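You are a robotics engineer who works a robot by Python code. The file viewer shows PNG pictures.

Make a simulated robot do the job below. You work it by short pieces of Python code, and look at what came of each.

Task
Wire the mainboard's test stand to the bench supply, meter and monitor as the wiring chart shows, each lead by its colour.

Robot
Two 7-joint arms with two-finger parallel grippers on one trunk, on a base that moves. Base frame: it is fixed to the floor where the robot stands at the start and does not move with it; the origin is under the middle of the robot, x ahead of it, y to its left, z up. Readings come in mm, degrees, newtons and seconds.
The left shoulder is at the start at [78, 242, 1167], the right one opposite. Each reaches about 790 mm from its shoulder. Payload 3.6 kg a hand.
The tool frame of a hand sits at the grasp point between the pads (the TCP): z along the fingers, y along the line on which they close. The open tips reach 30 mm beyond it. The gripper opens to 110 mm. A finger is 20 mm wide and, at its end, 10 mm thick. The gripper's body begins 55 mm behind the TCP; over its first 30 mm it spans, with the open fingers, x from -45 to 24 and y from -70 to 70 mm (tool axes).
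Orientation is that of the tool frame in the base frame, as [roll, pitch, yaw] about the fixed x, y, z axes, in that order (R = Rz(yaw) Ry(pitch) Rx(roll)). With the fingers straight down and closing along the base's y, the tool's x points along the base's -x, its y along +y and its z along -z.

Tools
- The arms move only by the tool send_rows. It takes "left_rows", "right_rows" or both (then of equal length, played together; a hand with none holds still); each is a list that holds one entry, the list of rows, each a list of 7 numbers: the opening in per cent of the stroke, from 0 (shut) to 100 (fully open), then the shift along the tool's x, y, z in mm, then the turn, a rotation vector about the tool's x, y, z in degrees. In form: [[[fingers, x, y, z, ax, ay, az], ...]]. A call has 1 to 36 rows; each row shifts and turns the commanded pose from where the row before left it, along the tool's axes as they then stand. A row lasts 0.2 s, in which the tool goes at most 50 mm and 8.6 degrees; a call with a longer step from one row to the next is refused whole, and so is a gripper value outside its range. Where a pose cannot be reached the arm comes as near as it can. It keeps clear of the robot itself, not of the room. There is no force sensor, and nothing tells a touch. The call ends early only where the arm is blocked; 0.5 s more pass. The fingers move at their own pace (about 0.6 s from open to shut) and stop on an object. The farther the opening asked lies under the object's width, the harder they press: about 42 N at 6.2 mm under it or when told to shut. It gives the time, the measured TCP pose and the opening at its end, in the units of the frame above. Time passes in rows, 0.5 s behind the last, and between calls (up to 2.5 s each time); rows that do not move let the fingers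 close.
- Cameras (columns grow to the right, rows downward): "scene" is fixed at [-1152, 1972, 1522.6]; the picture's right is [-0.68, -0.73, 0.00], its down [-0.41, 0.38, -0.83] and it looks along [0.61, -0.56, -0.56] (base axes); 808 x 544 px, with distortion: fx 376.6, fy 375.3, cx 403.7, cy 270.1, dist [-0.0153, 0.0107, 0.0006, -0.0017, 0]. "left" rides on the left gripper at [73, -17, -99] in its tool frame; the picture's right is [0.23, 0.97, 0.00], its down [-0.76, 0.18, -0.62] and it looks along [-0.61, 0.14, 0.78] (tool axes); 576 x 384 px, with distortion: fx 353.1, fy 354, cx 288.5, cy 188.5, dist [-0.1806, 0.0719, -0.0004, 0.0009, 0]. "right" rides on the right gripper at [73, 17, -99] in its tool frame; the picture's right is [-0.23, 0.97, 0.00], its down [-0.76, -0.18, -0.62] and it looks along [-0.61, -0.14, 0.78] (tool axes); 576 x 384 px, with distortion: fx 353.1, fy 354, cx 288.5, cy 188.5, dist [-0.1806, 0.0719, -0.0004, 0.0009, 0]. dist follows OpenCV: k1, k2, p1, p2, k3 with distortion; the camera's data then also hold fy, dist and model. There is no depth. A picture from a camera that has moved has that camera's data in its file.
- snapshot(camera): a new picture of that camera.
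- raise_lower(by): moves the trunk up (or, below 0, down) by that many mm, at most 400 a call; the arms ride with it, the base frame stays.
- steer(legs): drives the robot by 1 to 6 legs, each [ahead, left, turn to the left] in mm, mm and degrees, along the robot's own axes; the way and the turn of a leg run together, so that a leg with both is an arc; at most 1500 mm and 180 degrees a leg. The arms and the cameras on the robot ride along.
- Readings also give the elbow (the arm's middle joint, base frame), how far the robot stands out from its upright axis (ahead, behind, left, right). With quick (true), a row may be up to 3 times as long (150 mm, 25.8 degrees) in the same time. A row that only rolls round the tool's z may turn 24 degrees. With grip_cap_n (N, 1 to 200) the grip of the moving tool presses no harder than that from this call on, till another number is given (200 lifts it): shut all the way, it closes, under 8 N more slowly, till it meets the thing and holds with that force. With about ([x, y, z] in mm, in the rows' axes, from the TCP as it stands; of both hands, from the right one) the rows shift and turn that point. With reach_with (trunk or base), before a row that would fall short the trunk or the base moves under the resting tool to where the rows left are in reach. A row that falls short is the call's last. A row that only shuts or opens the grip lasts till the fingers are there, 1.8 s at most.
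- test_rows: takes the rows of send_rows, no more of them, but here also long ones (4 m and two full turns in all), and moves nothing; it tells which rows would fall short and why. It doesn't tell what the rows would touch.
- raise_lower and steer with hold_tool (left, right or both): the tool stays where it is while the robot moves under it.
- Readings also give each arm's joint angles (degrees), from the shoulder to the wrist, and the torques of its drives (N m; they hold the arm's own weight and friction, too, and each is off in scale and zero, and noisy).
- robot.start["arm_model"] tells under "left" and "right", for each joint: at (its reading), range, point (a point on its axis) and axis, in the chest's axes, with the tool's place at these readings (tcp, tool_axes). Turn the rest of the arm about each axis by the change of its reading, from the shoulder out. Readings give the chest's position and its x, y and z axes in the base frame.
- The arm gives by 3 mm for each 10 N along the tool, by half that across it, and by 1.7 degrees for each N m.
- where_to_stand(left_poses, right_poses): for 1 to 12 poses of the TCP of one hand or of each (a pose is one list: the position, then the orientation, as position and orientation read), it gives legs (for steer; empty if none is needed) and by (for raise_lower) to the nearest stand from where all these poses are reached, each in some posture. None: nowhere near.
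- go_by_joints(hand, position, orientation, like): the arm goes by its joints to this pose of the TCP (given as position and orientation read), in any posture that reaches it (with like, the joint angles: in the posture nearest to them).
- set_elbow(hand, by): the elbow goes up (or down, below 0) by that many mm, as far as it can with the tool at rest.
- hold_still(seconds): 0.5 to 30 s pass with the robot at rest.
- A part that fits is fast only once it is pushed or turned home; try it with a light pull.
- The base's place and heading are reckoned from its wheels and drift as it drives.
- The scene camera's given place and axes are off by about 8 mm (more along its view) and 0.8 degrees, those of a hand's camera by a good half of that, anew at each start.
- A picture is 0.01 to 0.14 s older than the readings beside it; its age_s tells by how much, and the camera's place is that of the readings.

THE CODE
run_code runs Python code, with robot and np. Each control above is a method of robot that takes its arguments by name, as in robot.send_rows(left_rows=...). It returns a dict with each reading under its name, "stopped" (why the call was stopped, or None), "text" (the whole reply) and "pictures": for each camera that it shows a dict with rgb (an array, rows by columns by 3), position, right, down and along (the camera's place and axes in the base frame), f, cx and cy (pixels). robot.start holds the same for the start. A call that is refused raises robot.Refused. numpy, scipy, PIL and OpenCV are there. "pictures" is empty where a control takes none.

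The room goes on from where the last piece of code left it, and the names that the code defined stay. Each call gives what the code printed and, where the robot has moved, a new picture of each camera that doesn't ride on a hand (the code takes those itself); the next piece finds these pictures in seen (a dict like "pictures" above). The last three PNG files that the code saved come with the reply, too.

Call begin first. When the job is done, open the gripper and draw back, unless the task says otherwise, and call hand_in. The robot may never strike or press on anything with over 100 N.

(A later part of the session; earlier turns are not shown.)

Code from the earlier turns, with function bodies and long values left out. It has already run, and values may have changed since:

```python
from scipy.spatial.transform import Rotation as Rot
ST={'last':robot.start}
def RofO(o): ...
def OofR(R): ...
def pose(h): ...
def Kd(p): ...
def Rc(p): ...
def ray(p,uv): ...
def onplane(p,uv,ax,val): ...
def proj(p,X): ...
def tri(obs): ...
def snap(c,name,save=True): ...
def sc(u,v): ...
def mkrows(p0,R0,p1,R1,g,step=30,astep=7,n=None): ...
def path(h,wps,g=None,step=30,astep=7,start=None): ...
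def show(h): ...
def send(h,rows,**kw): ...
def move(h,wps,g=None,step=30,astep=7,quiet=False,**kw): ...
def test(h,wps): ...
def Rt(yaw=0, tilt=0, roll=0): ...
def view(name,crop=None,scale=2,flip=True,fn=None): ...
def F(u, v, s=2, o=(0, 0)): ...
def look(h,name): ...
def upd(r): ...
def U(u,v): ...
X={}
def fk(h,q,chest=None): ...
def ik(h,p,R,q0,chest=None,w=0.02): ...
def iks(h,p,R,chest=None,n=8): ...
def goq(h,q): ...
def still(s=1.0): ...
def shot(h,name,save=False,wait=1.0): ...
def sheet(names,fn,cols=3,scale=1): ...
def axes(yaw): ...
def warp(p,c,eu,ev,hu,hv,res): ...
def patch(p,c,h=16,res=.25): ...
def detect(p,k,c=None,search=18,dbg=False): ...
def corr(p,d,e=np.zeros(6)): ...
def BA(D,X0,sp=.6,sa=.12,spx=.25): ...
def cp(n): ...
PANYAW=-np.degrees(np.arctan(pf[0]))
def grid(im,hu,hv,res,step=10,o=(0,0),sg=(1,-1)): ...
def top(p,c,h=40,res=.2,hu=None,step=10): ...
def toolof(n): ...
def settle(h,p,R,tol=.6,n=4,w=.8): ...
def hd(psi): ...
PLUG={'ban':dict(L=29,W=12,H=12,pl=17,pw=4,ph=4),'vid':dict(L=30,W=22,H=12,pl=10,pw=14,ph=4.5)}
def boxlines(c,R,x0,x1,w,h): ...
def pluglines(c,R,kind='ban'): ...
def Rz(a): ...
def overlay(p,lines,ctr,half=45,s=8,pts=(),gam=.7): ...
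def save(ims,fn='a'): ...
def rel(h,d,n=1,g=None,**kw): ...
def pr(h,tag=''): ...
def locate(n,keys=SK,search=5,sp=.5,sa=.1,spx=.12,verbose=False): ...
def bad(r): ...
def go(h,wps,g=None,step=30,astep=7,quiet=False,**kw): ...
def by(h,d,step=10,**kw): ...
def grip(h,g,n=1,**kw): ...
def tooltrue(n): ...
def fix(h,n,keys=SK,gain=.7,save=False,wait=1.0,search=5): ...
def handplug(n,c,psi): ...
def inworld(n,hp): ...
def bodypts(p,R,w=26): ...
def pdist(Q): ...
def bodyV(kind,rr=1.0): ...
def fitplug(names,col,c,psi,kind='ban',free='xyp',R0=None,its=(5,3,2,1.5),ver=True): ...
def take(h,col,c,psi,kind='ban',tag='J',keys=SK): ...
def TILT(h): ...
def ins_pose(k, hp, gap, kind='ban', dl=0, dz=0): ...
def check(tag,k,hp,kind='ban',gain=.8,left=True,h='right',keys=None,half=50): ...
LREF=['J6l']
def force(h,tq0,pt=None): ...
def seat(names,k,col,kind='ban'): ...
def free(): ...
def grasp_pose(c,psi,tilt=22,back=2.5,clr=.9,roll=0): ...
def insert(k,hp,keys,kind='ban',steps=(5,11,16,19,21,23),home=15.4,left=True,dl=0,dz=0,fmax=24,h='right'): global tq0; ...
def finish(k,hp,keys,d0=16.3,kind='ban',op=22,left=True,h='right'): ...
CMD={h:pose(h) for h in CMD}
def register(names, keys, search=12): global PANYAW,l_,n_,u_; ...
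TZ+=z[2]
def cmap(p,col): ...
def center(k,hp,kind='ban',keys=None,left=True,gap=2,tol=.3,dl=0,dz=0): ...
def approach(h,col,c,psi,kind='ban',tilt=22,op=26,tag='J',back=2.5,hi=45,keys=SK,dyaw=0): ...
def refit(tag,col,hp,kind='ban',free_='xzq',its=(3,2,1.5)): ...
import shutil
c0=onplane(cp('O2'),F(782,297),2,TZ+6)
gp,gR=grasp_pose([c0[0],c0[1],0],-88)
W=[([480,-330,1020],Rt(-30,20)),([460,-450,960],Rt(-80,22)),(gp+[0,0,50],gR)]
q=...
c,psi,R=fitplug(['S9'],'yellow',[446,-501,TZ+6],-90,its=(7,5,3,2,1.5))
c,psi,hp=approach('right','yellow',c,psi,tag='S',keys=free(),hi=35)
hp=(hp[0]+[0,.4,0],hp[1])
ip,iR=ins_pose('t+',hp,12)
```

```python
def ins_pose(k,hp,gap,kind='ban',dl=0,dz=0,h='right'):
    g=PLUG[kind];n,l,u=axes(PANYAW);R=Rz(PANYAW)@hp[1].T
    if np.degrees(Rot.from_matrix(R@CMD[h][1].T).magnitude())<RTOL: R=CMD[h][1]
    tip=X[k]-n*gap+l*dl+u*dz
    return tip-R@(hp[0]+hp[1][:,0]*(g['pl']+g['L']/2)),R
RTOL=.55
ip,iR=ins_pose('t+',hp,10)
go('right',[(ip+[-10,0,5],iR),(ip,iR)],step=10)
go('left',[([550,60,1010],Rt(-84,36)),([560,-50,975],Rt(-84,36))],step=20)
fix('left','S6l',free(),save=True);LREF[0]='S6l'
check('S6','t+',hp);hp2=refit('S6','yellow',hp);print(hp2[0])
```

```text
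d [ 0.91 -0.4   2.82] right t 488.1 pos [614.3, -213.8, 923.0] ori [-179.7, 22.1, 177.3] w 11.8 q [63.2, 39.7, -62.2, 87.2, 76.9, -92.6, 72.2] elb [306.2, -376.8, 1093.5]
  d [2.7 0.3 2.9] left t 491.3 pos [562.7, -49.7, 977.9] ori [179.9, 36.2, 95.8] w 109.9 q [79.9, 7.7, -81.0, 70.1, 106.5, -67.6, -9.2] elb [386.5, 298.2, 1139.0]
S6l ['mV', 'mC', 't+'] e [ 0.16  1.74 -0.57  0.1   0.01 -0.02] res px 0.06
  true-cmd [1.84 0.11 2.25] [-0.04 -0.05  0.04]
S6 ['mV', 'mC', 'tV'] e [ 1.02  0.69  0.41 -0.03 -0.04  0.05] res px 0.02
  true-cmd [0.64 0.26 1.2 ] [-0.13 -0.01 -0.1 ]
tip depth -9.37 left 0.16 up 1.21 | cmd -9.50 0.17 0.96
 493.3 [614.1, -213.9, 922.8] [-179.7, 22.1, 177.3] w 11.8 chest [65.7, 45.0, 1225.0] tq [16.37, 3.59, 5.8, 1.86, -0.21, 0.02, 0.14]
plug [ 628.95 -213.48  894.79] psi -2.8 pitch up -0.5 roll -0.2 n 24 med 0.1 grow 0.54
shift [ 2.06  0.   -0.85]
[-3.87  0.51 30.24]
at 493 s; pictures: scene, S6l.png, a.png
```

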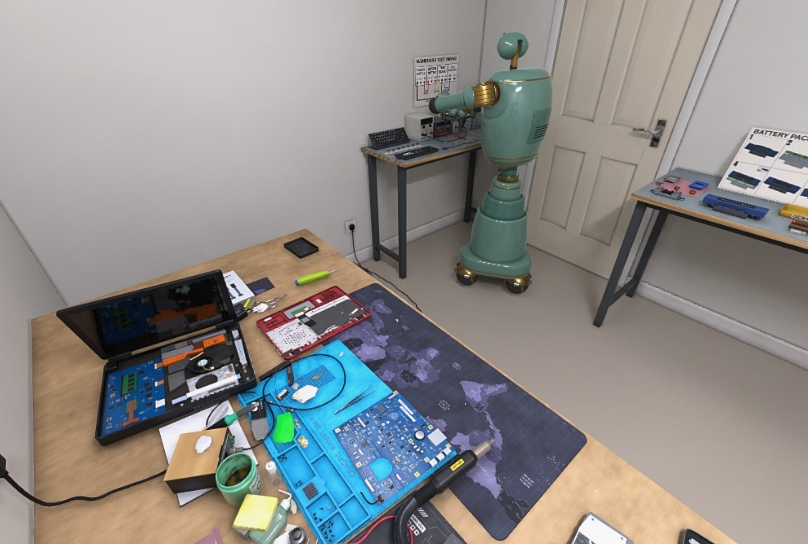

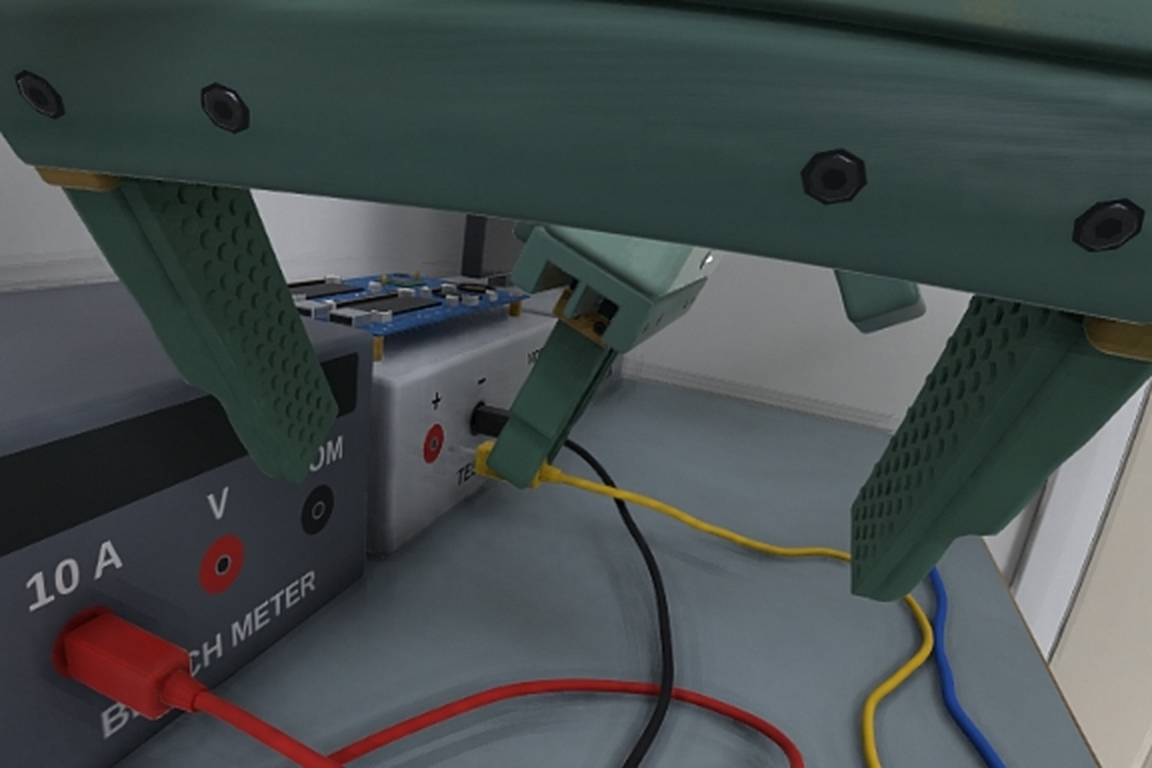

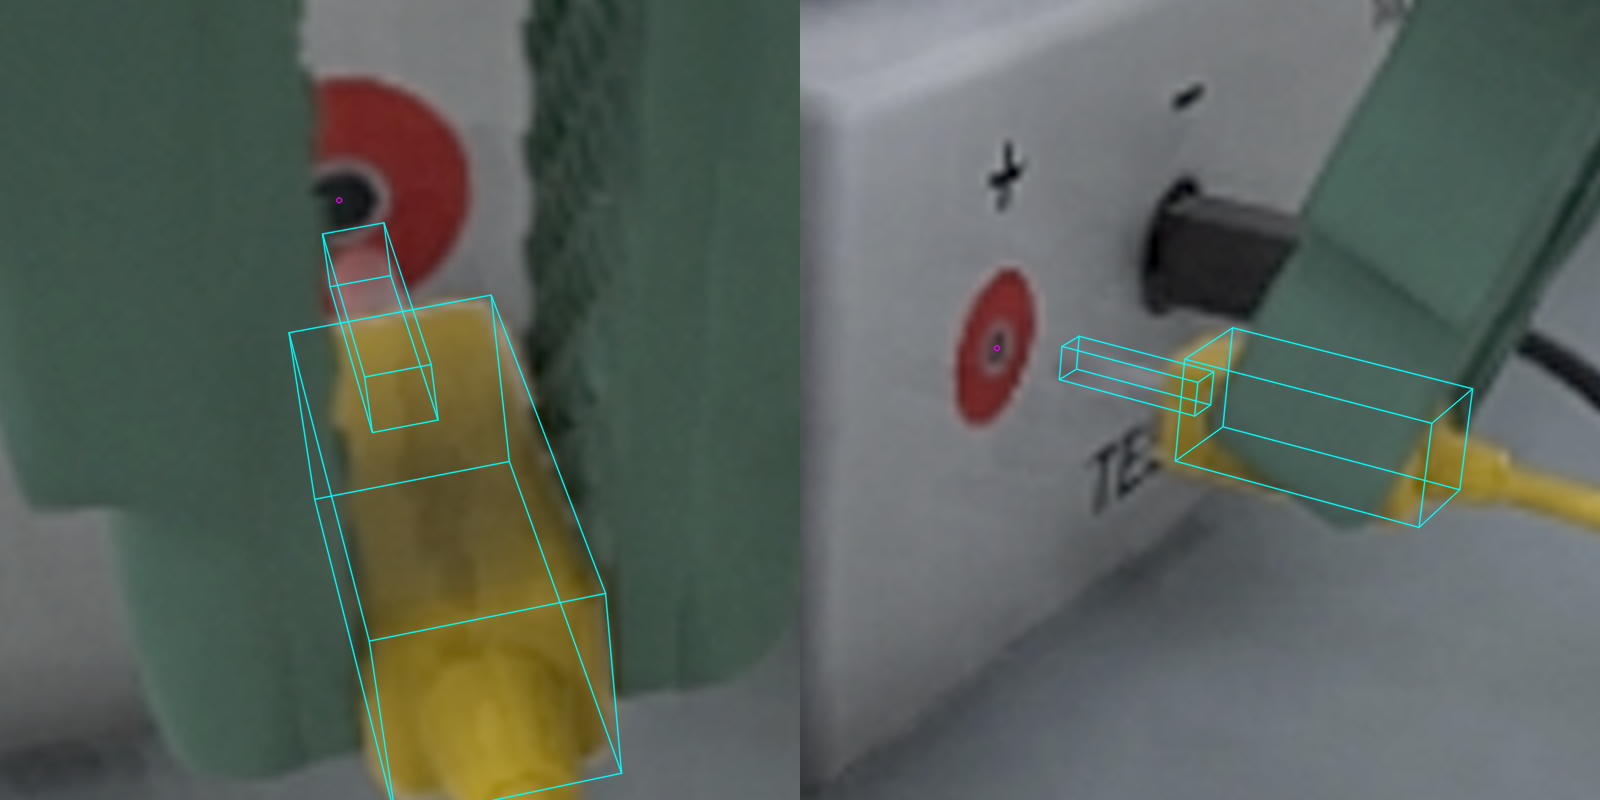

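```python
hp=(hp2[0]+Rt(0,22).T@[-.15,-.05,.2],hp2[1])
center('t+',hp);shutil.copy('a.png','b.png')
r=insert('t+',hp,None)
```

```text
CE ['mC', 'tV'] e [ 1.    0.39  0.55  0.04 -0.05  0.02] res px 0.01
  true-cmd [-0.42 -0.2   0.26] [-0.03 -0.11  0.02]
tip depth -2.36 left -0.22 up 0.35 | cmd -2.30 -0.18 0.25
 495.3 [619.9, -214.2, 922.9] [-179.7, 22.1, 177.3] w 11.8 chest [65.7, 45.0, 1225.0] tq [16.68, 3.69, 5.77, 1.84, -0.23, 0.03, 0.13]
CE ['mV', 'mC', 'tV'] e [ 0.66  1.25  0.01 -0.05 -0.01 -0.  ] res px 0.1
  true-cmd [ 0.37 -0.17 -0.37] [-0.07  0.09 -0.08]
tip depth -1.66 left -0.25 up -0.44 | cmd -1.71 -0.17 -0.33
 496.8 [618.7, -213.9, 922.4] [-179.7, 22.1, 177.3] w 11.8 chest [65.7, 45.0, 1225.0] tq [16.65, 3.63, 5.67, 1.94, -0.22, 0.03, 0.13]
CE ['mC', 'tV'] e [ 1.38  0.54 -0.85 -0.01  0.01  0.09] res px 0.02
  true-cmd [0.09 0.31 0.97] [-0.02  0.03 -0.03]
tip depth -1.93 left 0.27 up 0.95 | cmd -1.94 0.23 0.77
 498.3 [620.1, -214.3, 922.4] [-179.7, 22.1, 177.3] w 11.8 chest [65.7, 45.0, 1225.0] tq [16.54, 3.46, 5.75, 1.78, -0.24, 0.04, 0.14]
CE ['mV', 'mC', 'tV'] e [ 0.33 -0.12  0.25 -0.   -0.02  0.02] res px 0.02
  true-cmd [-0.64  0.11 -0.37] [0.14 0.22 0.29]
tip depth -2.75 left 0.38 up -0.55 | cmd -2.56 0.21 -0.38
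 499.8 [617.1, -214.4, 921.4] [179.9, 22.3, 177.6] w 11.8 chest [65.7, 45.0, 1225.0] tq [16.42, 3.2, 5.72, 1.83, -0.21, 0.02, 0.14]
IN0 ['mC', 'tV'] e [ 0.3   0.89 -1.03  0.04  0.03  0.05] res px 0.01
  true-cmd [-1.81 -0.37  0.03] [0.13 0.07 0.25]
tip depth 3.17 left -0.20 up -0.03 | cmd 5.00 0.00 0.00
 503.2 [624.1, -214.6, 922.2] [179.8, 22.4, 177.6] w 11.8 chest [65.6, 45.1, 1225.0] tq [15.58, 3.94, 5.15, 1.45, -0.16, -0.08, 0.13]
F [-1.05 -0.88 -1.42]
IN1 ['mC', 'tV'] e [ 0.78  0.02  0.31 -0.04 -0.03  0.04] res px 0.01
  true-cmd [-1.36 -0.04  0.23] [0.01 0.06 0.12]
tip depth 9.62 left -0.01 up 0.19 | cmd 11.00 -0.00 0.00
 505.8 [630.5, -215.4, 923.0] [179.9, 22.2, 177.6] w 11.8 chest [65.2, 45.0, 1225.0] tq [16.78, 3.03, 5.47, 1.55, -0.35, 0.24, 0.11]
F [ 1.99  0.23 -1.39]
IN2 ['mC', 'tV'] e [ 0.5  -0.3  -1.41  0.04  0.03 -0.02] res px 0.01
  true-cmd [-3.38 -0.21  0.67] [0.13 0.61 0.32]
tip depth 12.34 left -0.06 up 0.18 | cmd 16.00 -0.00 0.00
 508.0 [633.8, -215.2, 922.4] [179.9, 21.8, 177.7] w 11.8 chest [63.2, 45.2, 1226.5] tq [19.53, 3.98, 6.93, 0.67, -1.54, 0.6, 0.14]
F [ 9.58 -1.32 -1.03]
IN3 ['mC', 'tV'] e [ 0.64 -0.69  0.46  0.   -0.03 -0.04] res px 0.01
  true-cmd [-3.09  0.01  0.43] [0.05 0.35 0.2 ]
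tip depth 15.74 left 0.04 up 0.15 | cmd 19.00 -0.00 0.00
 510.0 [636.1, -217.0, 921.6] [179.9, 22.1, 177.7] w 11.8 chest [63.5, 45.2, 1226.4] tq [18.54, 3.59, 6.3, 0.92, -1.11, 0.39, 0.13]
F [ 6.7  -0.84 -1.18]
IN4 ['mC', 'tV'] e [ 0.31  0.42 -0.28  0.1  -0.   -0.02] res px 0.02
  true-cmd [-4.31 -0.1   0.7 ] [0.09 0.72 0.27]
tip depth 16.36 left -0.06 up 0.12 | cmd 21.00 -0.00 0.00
 511.7 [637.2, -215.2, 921.9] [179.8, 21.8, 177.7] w 11.8 chest [62.9, 45.2, 1226.5] tq [20.19, 3.51, 7.06, 0.72, -1.66, 0.74, 0.09]
F [11.2  -0.85 -1.  ]
IN5 ['mC', 'tV'] e [ 0.93  0.68  0.55  0.1  -0.05 -0.  ] res px 0.02
  true-cmd [-6.21 -0.03  0.87] [0.08 0.93 0.29]
tip depth 16.36 left -0.07 up 0.11 | cmd 23.00 0.00 0.00
 513.5 [637.3, -215.2, 922.1] [180.0, 21.4, 177.7] w 11.8 chest [63.6, 44.3, 1226.6] tq [22.78, 3.2, 8.4, 0.79, -2.24, 1.2, 0.1]
F [15.92 -0.57  0.68]
HOME
at 514 s; pictures: scene, b.png, a.png
```

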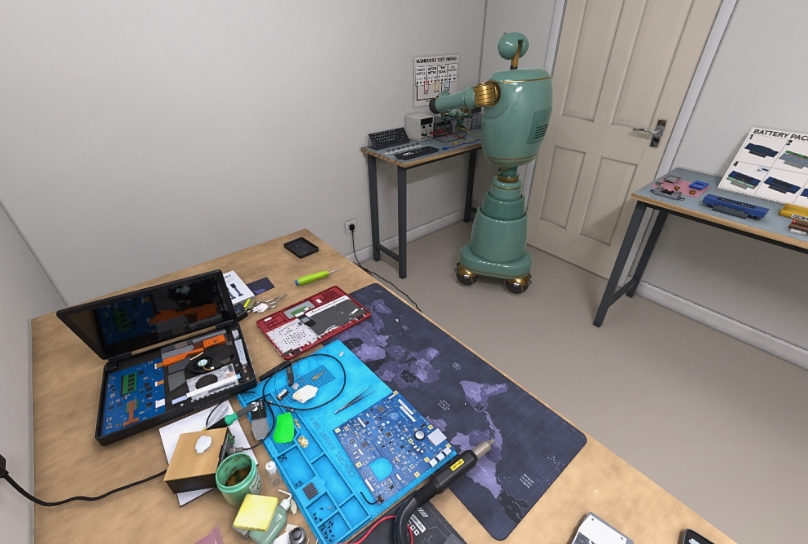

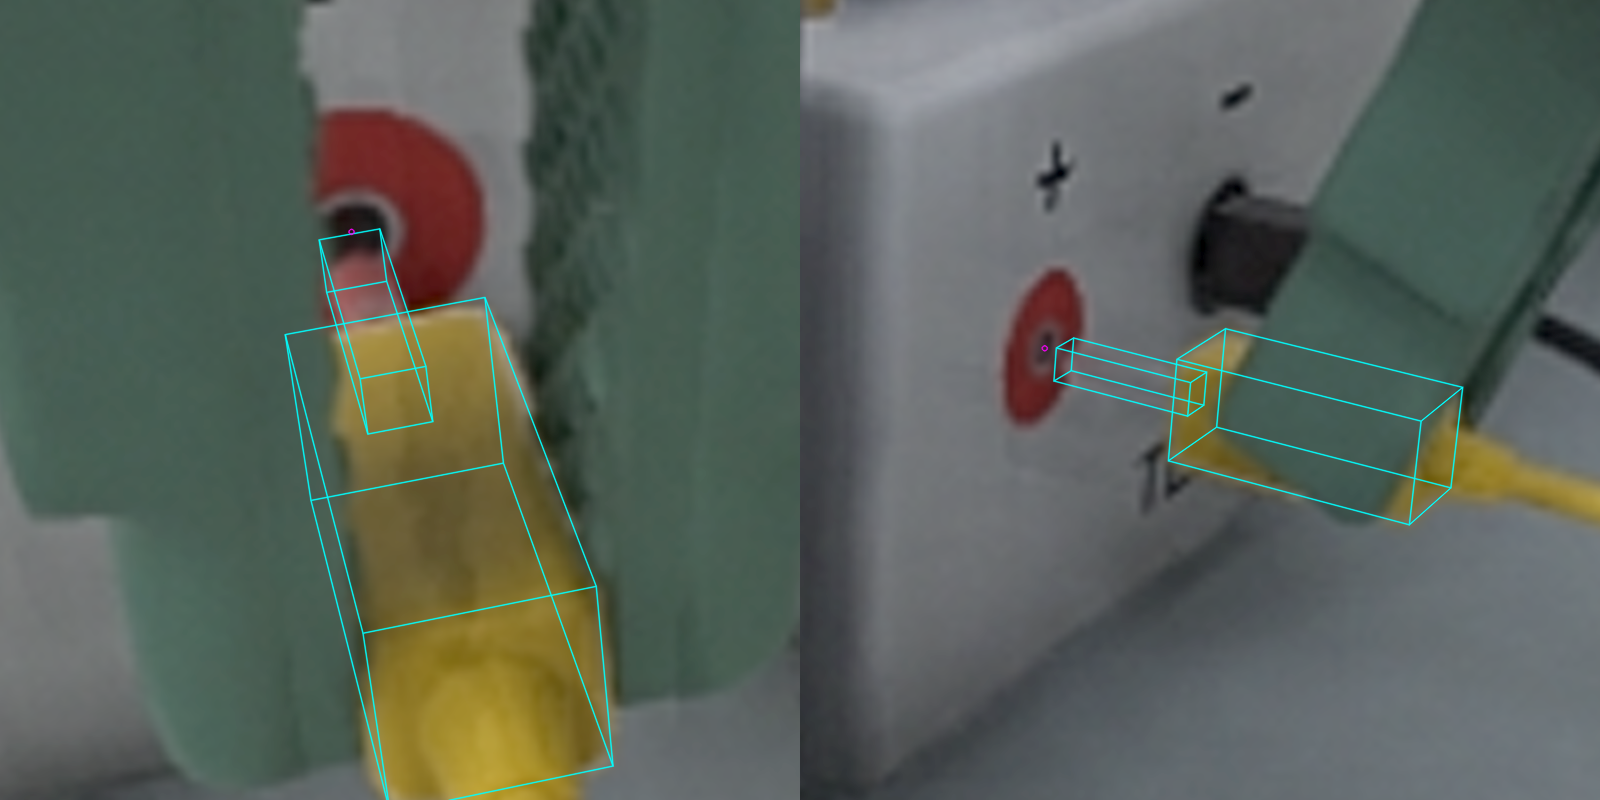

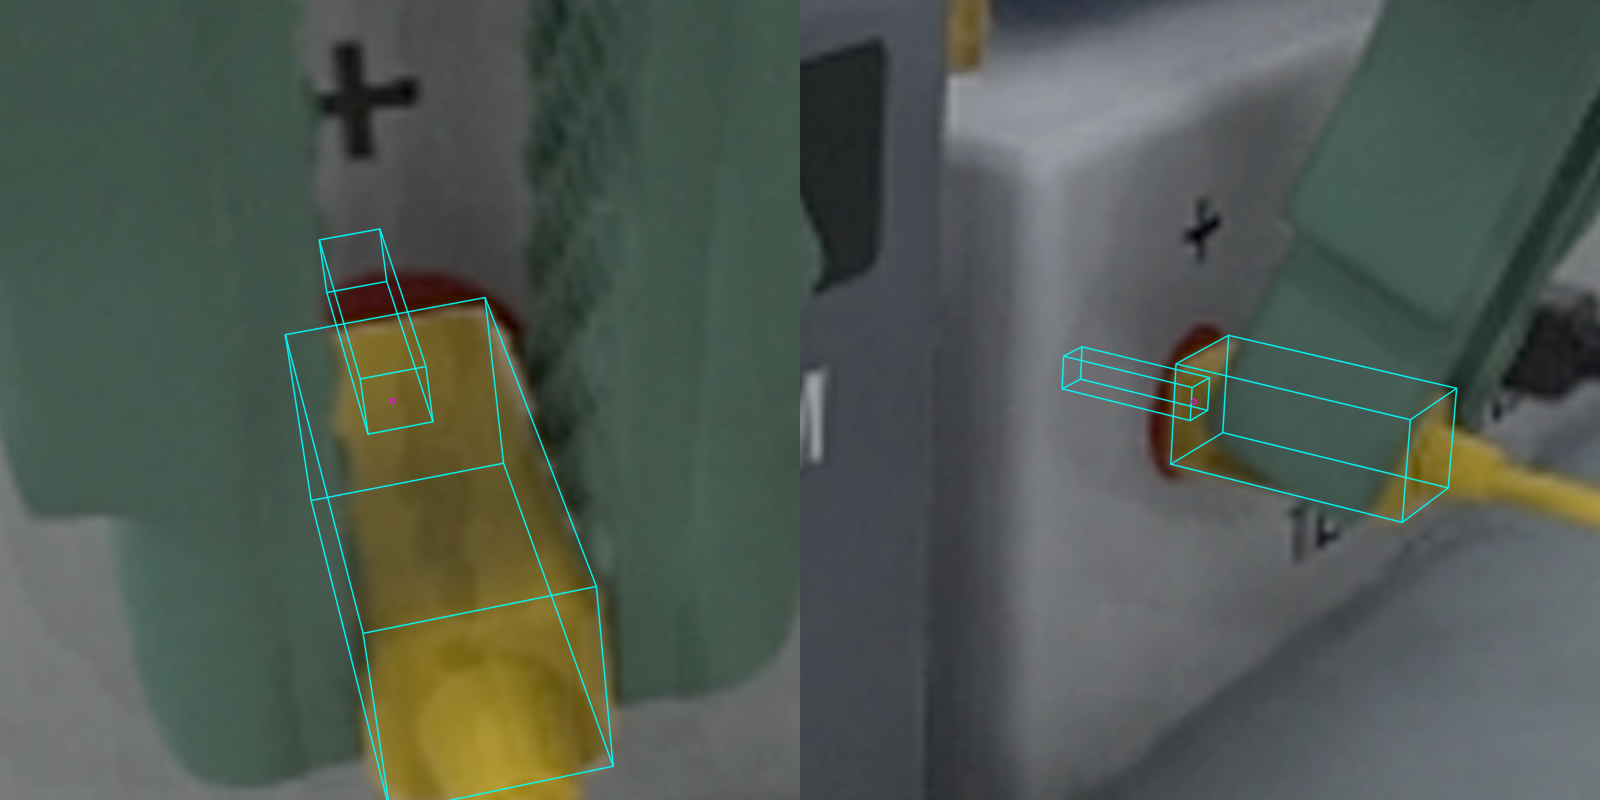

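```python
finish('t+',hp,None,d0=16.2)
fix('right','S8',free());fix('left','S8l',free(),save=True,wait=0)
ims=seat(['S8','S8l'],'t+','yellow')
go('left',[([550,60,1020],Rt(-84,36)),([530,260,1040],Rt(-86,36))],step=25)
go('right',[([530,-120,1000],Rt(40,22)),([476,-10,945],Rt(88,22))],g=26);fix('right','T9',free(),save=True)
save(ims,'b')
```

```text
FI1 ['mC', 'tV'] e [ 1.12  0.52  0.34 -0.02 -0.04  0.07] res px 0.01
  true-cmd [ 1.45 -0.04 -0.21] [-0.08 -0.6  -0.03]
tip depth 16.32 left -0.02 up 0.28 | cmd 14.60 -0.00 0.00
 516.3 [637.0, -215.5, 921.5] [-179.9, 22.8, 177.5] w 11.8 chest [66.2, 45.1, 1225.8] tq [13.64, 2.8, 3.62, 1.93, 0.65, -0.23, 0.1]
F [-4.92  0.75 -2.88]
FI3 ['mC', 'tV'] e [ 0.38  0.97 -0.28 -0.02  0.    0.09] res px 0.01
  true-cmd [-0.61 -0.12  0.02] [ 0.04 -0.26  0.09]
tip depth 16.32 left -0.05 up 0.23 | cmd 16.80 -0.00 0.00
 518.9 [637.1, -215.6, 921.7] [179.9, 22.6, 177.4] w 11.8 chest [64.8, 44.4, 1225.9] tq [14.93, 3.46, 4.47, 1.67, 0.21, -0.26, 0.15]
F [-3.41 -0.3  -1.48]
grip 23.9
  d [-1.32 -1.38 -0.42] right t 521.9 pos [588.8, -214.0, 967.4] ori [-180.0, 22.7, 177.4] w 23.9 q [66.6, 44.9, -62.8, 97.6, 83.3, -99.0, 79.2] elb [296.8, -398.3, 1116.4]
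S8 ['mV', 'mC', 'tV', 'IN'] e [ 0.05  0.2  -0.59 -0.06  0.03  0.07] res px 0.03
  true-cmd [ 0.4  -0.32 -1.56] [ 0.03 -0.17  0.05]
S8l ['mV', 'mC', 'tV'] e [ 0.18  1.75  0.04  0.   -0.01 -0.04] res px 0.04
  true-cmd [ 1.21 -0.04 -0.26] [-0.17 -0.13 -0.14]
plug [ 654.32 -215.16  894.84] psi -2.7 pitch up 0.0 roll 0.0 n 108 med 0.2 grow 1.21
t+ gap -1.11 left -0.14 up 0.37
  d [1.1 0.1 3.6] left t 526.1 pos [531.1, 260.1, 1043.6] ori [179.9, 35.9, 94.3] w 109.9 q [79.8, 55.5, -71.5, 95.9, 132.5, -84.6, -26.0] elb [280.6, 527.1, 1175.5]
  d [0.8 1.  1.7] right t 529.4 pos [476.8, -9.0, 946.7] ori [179.8, 21.8, -91.8] w 28.7 q [63.2, 29.3, -65.8, 103.1, 101.6, -98.0, 6.6] elb [328.0, -325.2, 1075.9]
T9 ['sE'] e [ 0.37 -0.14  0.47  0.02 -0.04 -0.03] res px 0.01
  true-cmd [1.62 0.67 0.69] [-0.11  0.09  0.06]
at 530 s; pictures: scene, S8l.png, T9.png, b.png
```

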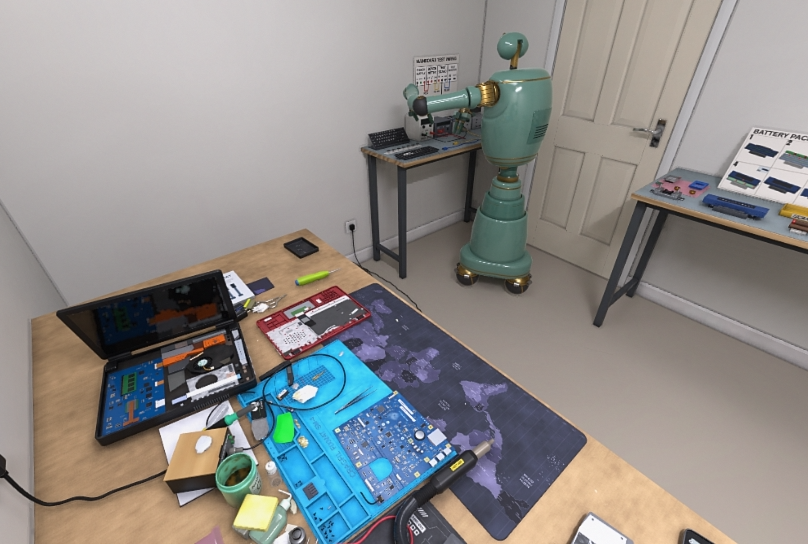

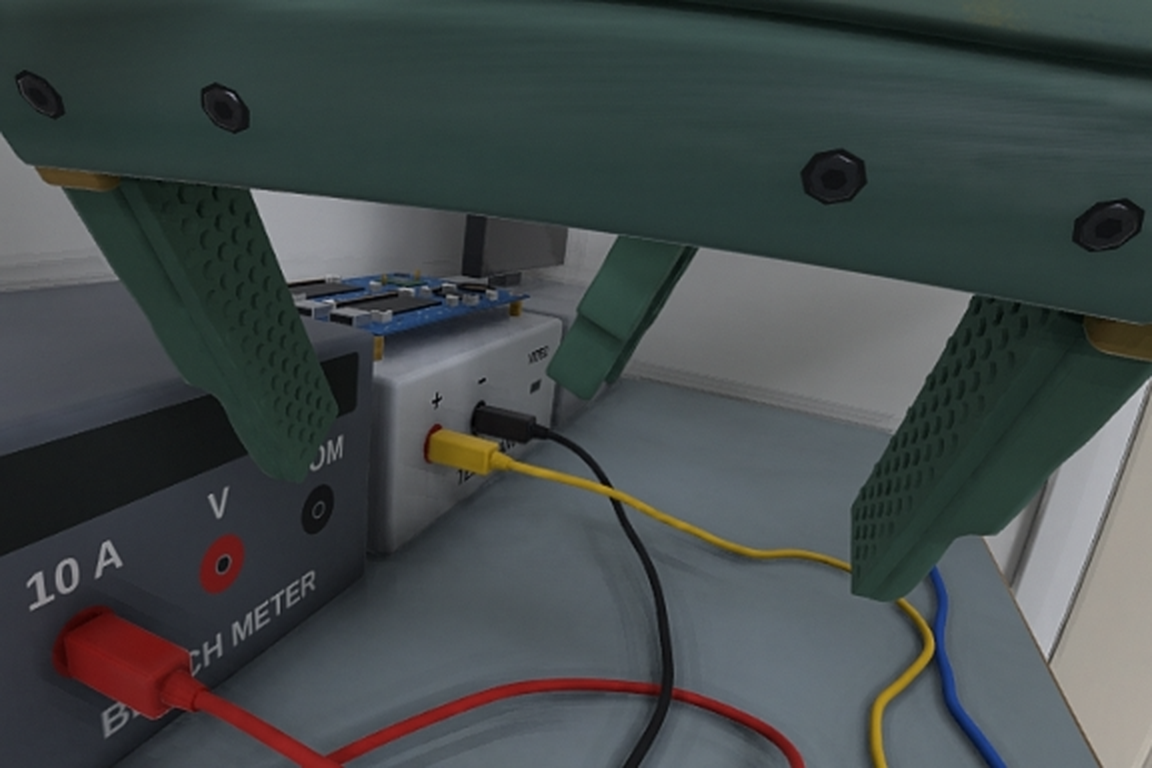

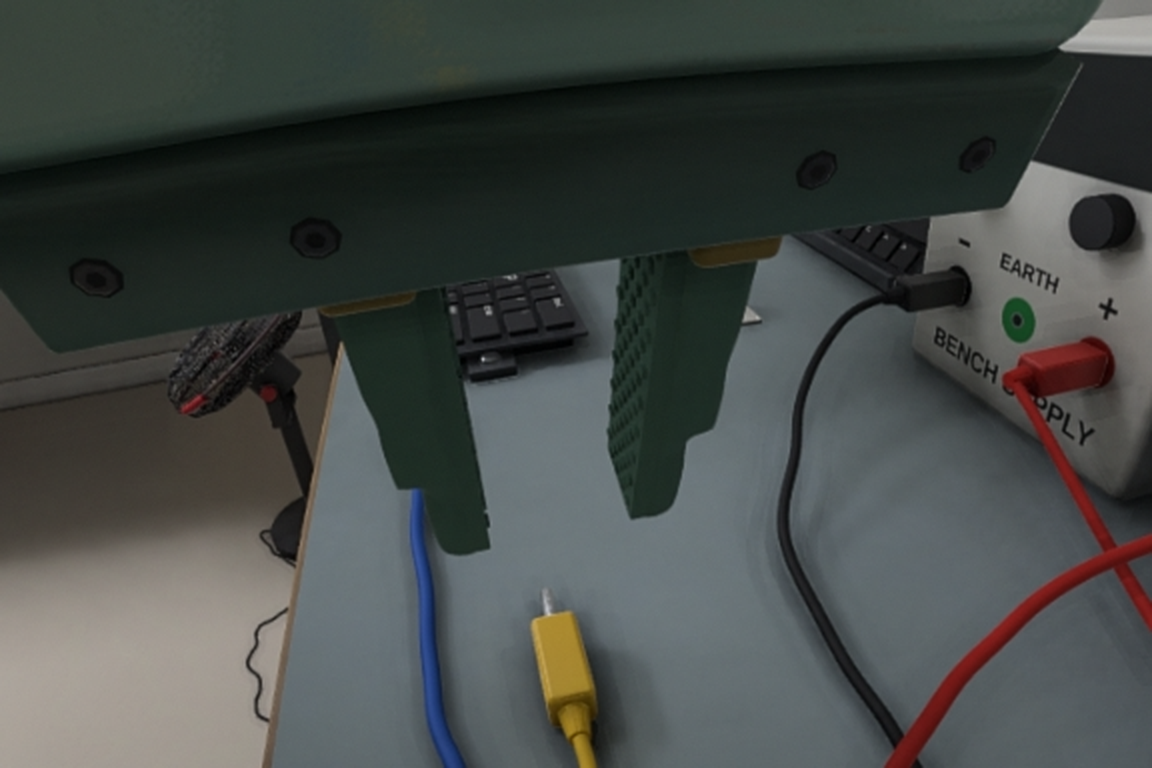

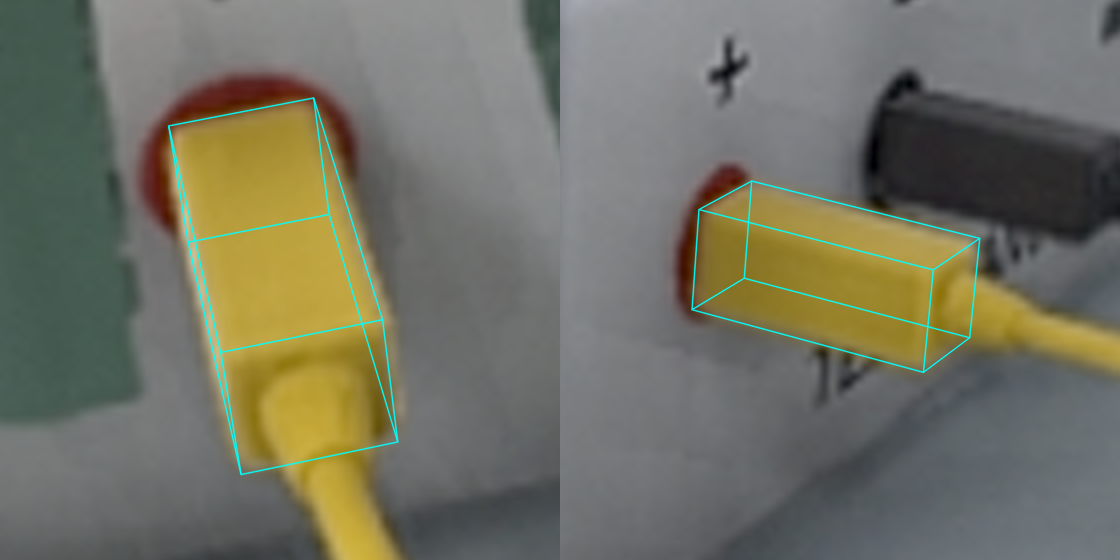

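```python
c0=onplane(cp('T9'),F(565,668),2,TZ+7)
c,psi,R=fitplug(['T9'],'yellow',[c0[0],c0[1],TZ+6],88,its=(7,5,3,2,1.5))
c,psi,hp=approach('right','yellow',c,psi,tag='T',keys=free(),hi=35)
if hp[0][2]>31: by('right',[0,0,-.8],step=2)
hp=take('right','yellow',c,psi,tag='T',keys=free());hp=(hp[0]+[0,.4,0],hp[1])
ip,iR=ins_pose('mC',hp,12)
go('right',[([490,-10,975],Rt(80,22)),([550,-60,990],Rt(40,22)),([590,-130,975],iR)],step=15,astep=5)
fix('right','T5',free(),save=True);fix('left','T5l',free(),save=True,wait=0)
```

```text
plug [475.05   6.06 856.6 ] psi 87.1 pitch up 0.0 roll 0.0 n 79 med 0.11 grow 1.14
panel clearance 147.7
  d [-1.95 -1.04  0.13] right t 531.3 pos [472.4, -8.7, 903.2] ori [179.7, 22.0, -92.8] w 28.7 q [57.1, 28.2, -65.2, 100.5, 94.9, -94.6, 2.9] elb [314.0, -322.9, 1054.0]
T0 ['sE'] e [ 0.24 -0.04  0.64  0.03 -0.04 -0.01] res px 0.01
  true-cmd [-0.71 -1.7  -0.  ] [-0.04  0.15  0.1 ]
plug [474.45   5.91 856.6 ] psi 87.0 pitch up 0.0 roll 0.0 n 86 med 0.04 grow 0.97
  true-cmd [-1.32 -1.    0.68] [-0.04  0.11  0.19]
plug [474.72   5.97 856.6 ] psi 87.5 pitch up 0.0 roll 0.0 n 87 med 0.12 grow 0.73
  d [-0.82 -0.54 -0.17] right t 535.6 pos [473.3, -8.3, 882.9] ori [179.6, 21.9, -92.7] w 28.7 q [55.1, 27.5, -65.5, 98.5, 92.2, -92.4, 0.5] elb [304.7, -317.2, 1046.0]
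  true-cmd [-0.59  0.48  0.01] [-0.1   0.25 -0.22]
plug [474.22   6.71 856.6 ] psi 87.3 pitch up 0.0 roll 0.0 n 89 med 0.1 grow 0.81
in hand [-3.13 -0.14 29.78]
  true-cmd [-0.45  0.36  0.  ] [-0.09  0.21 -0.19]
plug [474.23   6.69 856.6 ] psi 87.3 pitch up 0.0 roll 0.0 n 89 med 0.1 grow 0.78
in hand [-3.12 -0.15 29.78]
grip 11.8
 538.7 [473.0, -7.6, 883.1] [-179.9, 22.2, -92.7] w 11.8 chest [66.7, 45.3, 1227.2] tq [13.99, 1.73, 4.67, 2.62, 0.14, 0.04, 0.14]
  d [-1.89 -0.12 -0.57] right t 539.9 pos [472.0, -7.7, 912.5] ori [-179.9, 22.2, -92.7] w 11.8 q [58.1, 28.6, -65.3, 101.8, 95.6, -94.8, 4.0] elb [315.1, -323.6, 1054.6]
T4 ['sE'] e [ 0.74 -0.61  0.54  0.01 -0.05 -0.07] res px 0.01
  true-cmd [-0.1   0.32 -1.74] [ 0.41 -0.14 -0.21]
  d [1.  2.2 3.2] right t 545.9 pos [591.0, -127.8, 978.2] ori [-179.4, 21.8, 177.5] w 11.8 q [72.7, 33.8, -69.5, 95.8, 85.3, -105.8, 92.1] elb [339.5, -348.9, 1121.7]
T5 ['mV', 'tV'] e [ 0.52  0.83  0.55  0.01 -0.05  0.06] res px 0.01
  true-cmd [-0.34  1.94  1.41] [-0.55  0.03  0.11]
T5l ['sE', 'mC'] e [ 0.    0.36 -0.37  0.03  0.02  0.01] res px 0.02
  true-cmd [ 0.18 -0.43  2.7 ] [ 0.23 -0.02  0.31]
at 547 s; pictures: scene, T2.png, T5.png, T5l.png
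```

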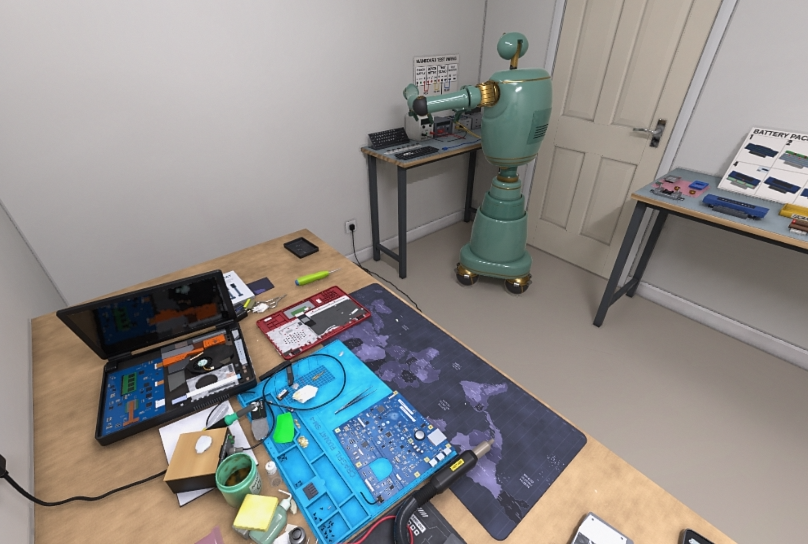

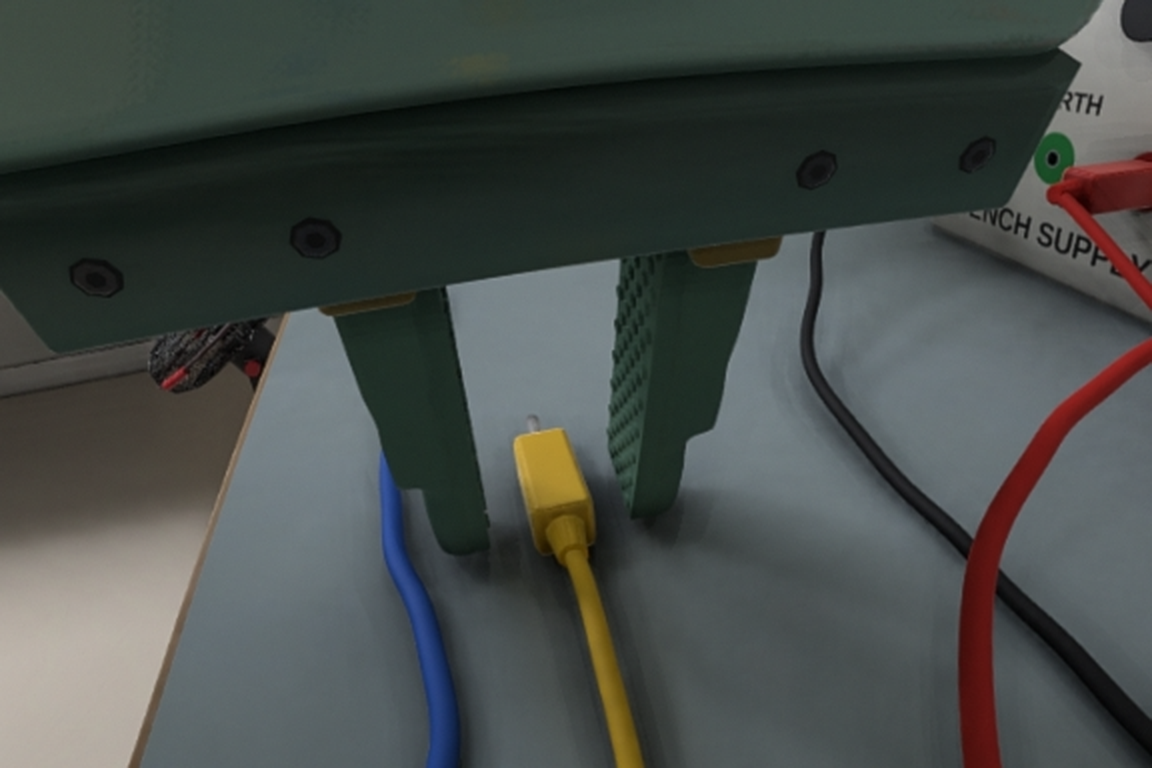

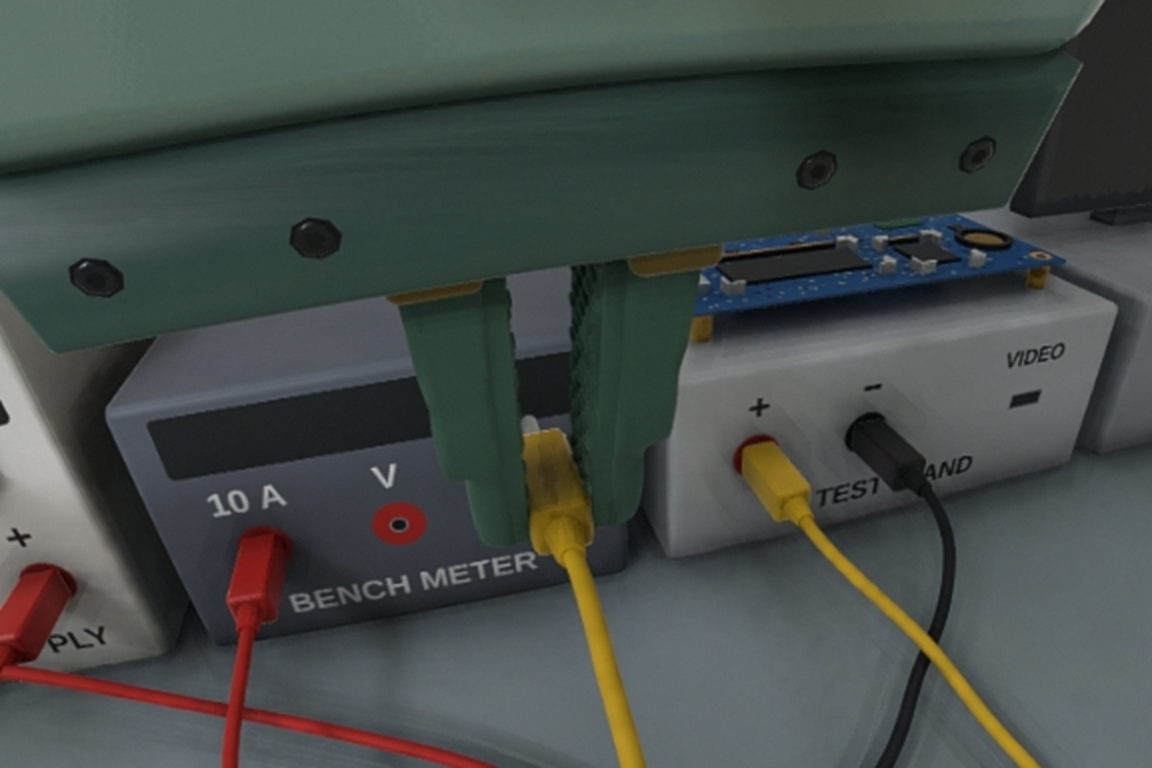

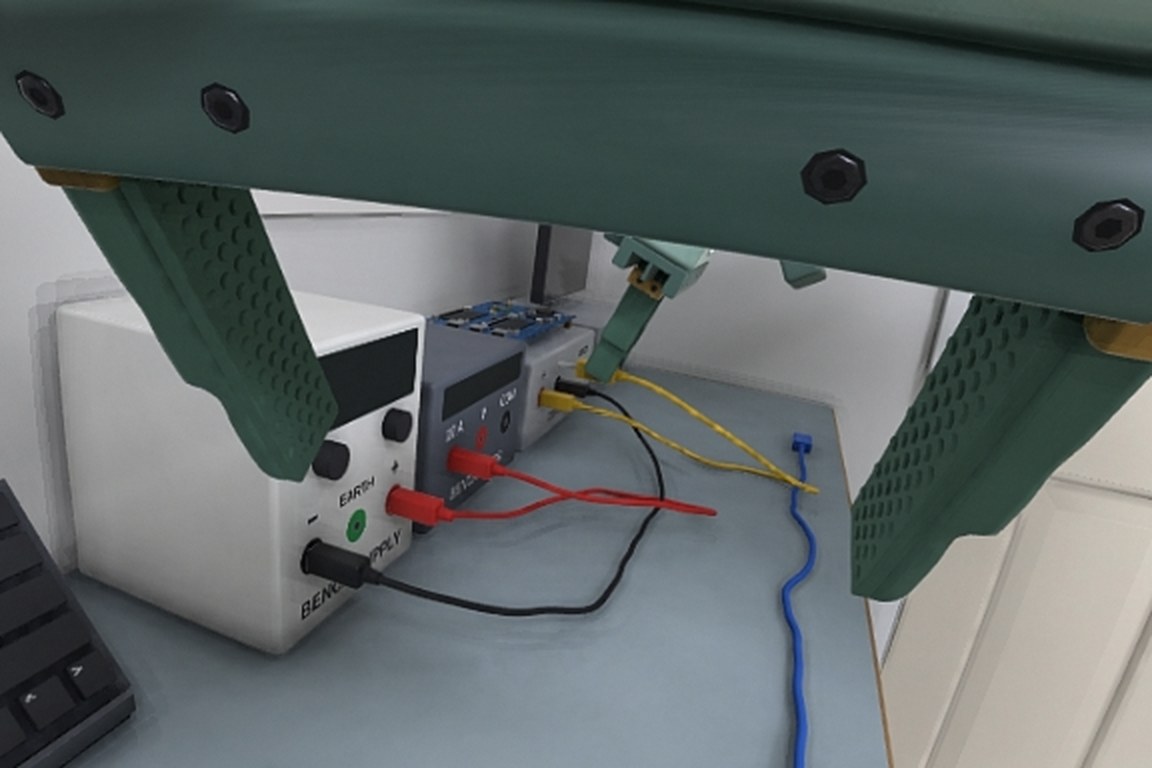

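```python
ip,iR=ins_pose('mC',hp,10)
go('right',[(ip+[-10,0,5],iR),(ip,iR)],step=10)
go('left',[([550,120,1010],Rt(-84,36)),([560,25,978],Rt(-84,36))],step=20)
fix('left','T6l',free(),save=True);LREF[0]='T6l'
check('T6','mC',hp);hp2=refit('T6','yellow',hp);print(hp2[0])
```

```text
d [ 0.51 -2.4  -0.74] right t 549.0 pos [616.5, -133.2, 920.3] ori [179.7, 22.1, 177.3] w 11.8 q [67.7, 30.6, -69.2, 85.3, 76.0, -94.5, 81.8] elb [335.7, -331.0, 1095.5]
  d [-0.6  0.5 -1.7] left t 552.2 pos [559.4, 25.5, 976.3] ori [-179.5, 35.9, 96.2] w 109.9 q [78.1, 20.4, -79.1, 80.7, 108.7, -69.8, -10.7] elb [372.9, 368.1, 1134.5]
T6l ['mV', 'mC'] e [-0.54 -0.39 -0.08  0.02  0.02 -0.05] res px 0.04
  true-cmd [-0.52  0.81 -2.31] [0.1  0.26 0.12]
T6 ['mV', 'tV'] e [ 0.23 -0.02  0.3  -0.04 -0.02  0.02] res px 0.01
  true-cmd [ 0.15 -1.39 -0.35] [ 0.3  -0.22  0.09]
tip depth -9.69 left -1.16 up -0.18 | cmd -9.78 -1.00 -0.20
 554.2 [616.4, -132.9, 920.4] [179.7, 22.0, 177.3] w 11.8 chest [64.2, 45.8, 1226.1] tq [17.04, 1.97, 5.7, 1.81, -0.31, -0.02, 0.12]
plug [ 629.89 -132.28  894.66] psi -2.6 pitch up -0.7 roll 0.3 n 24 med 0.05 grow 0.56
shift [-0.39  0.    0.36]
[-2.9   0.38 29.29]
at 554 s; pictures: scene, T6l.png, a.png
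```

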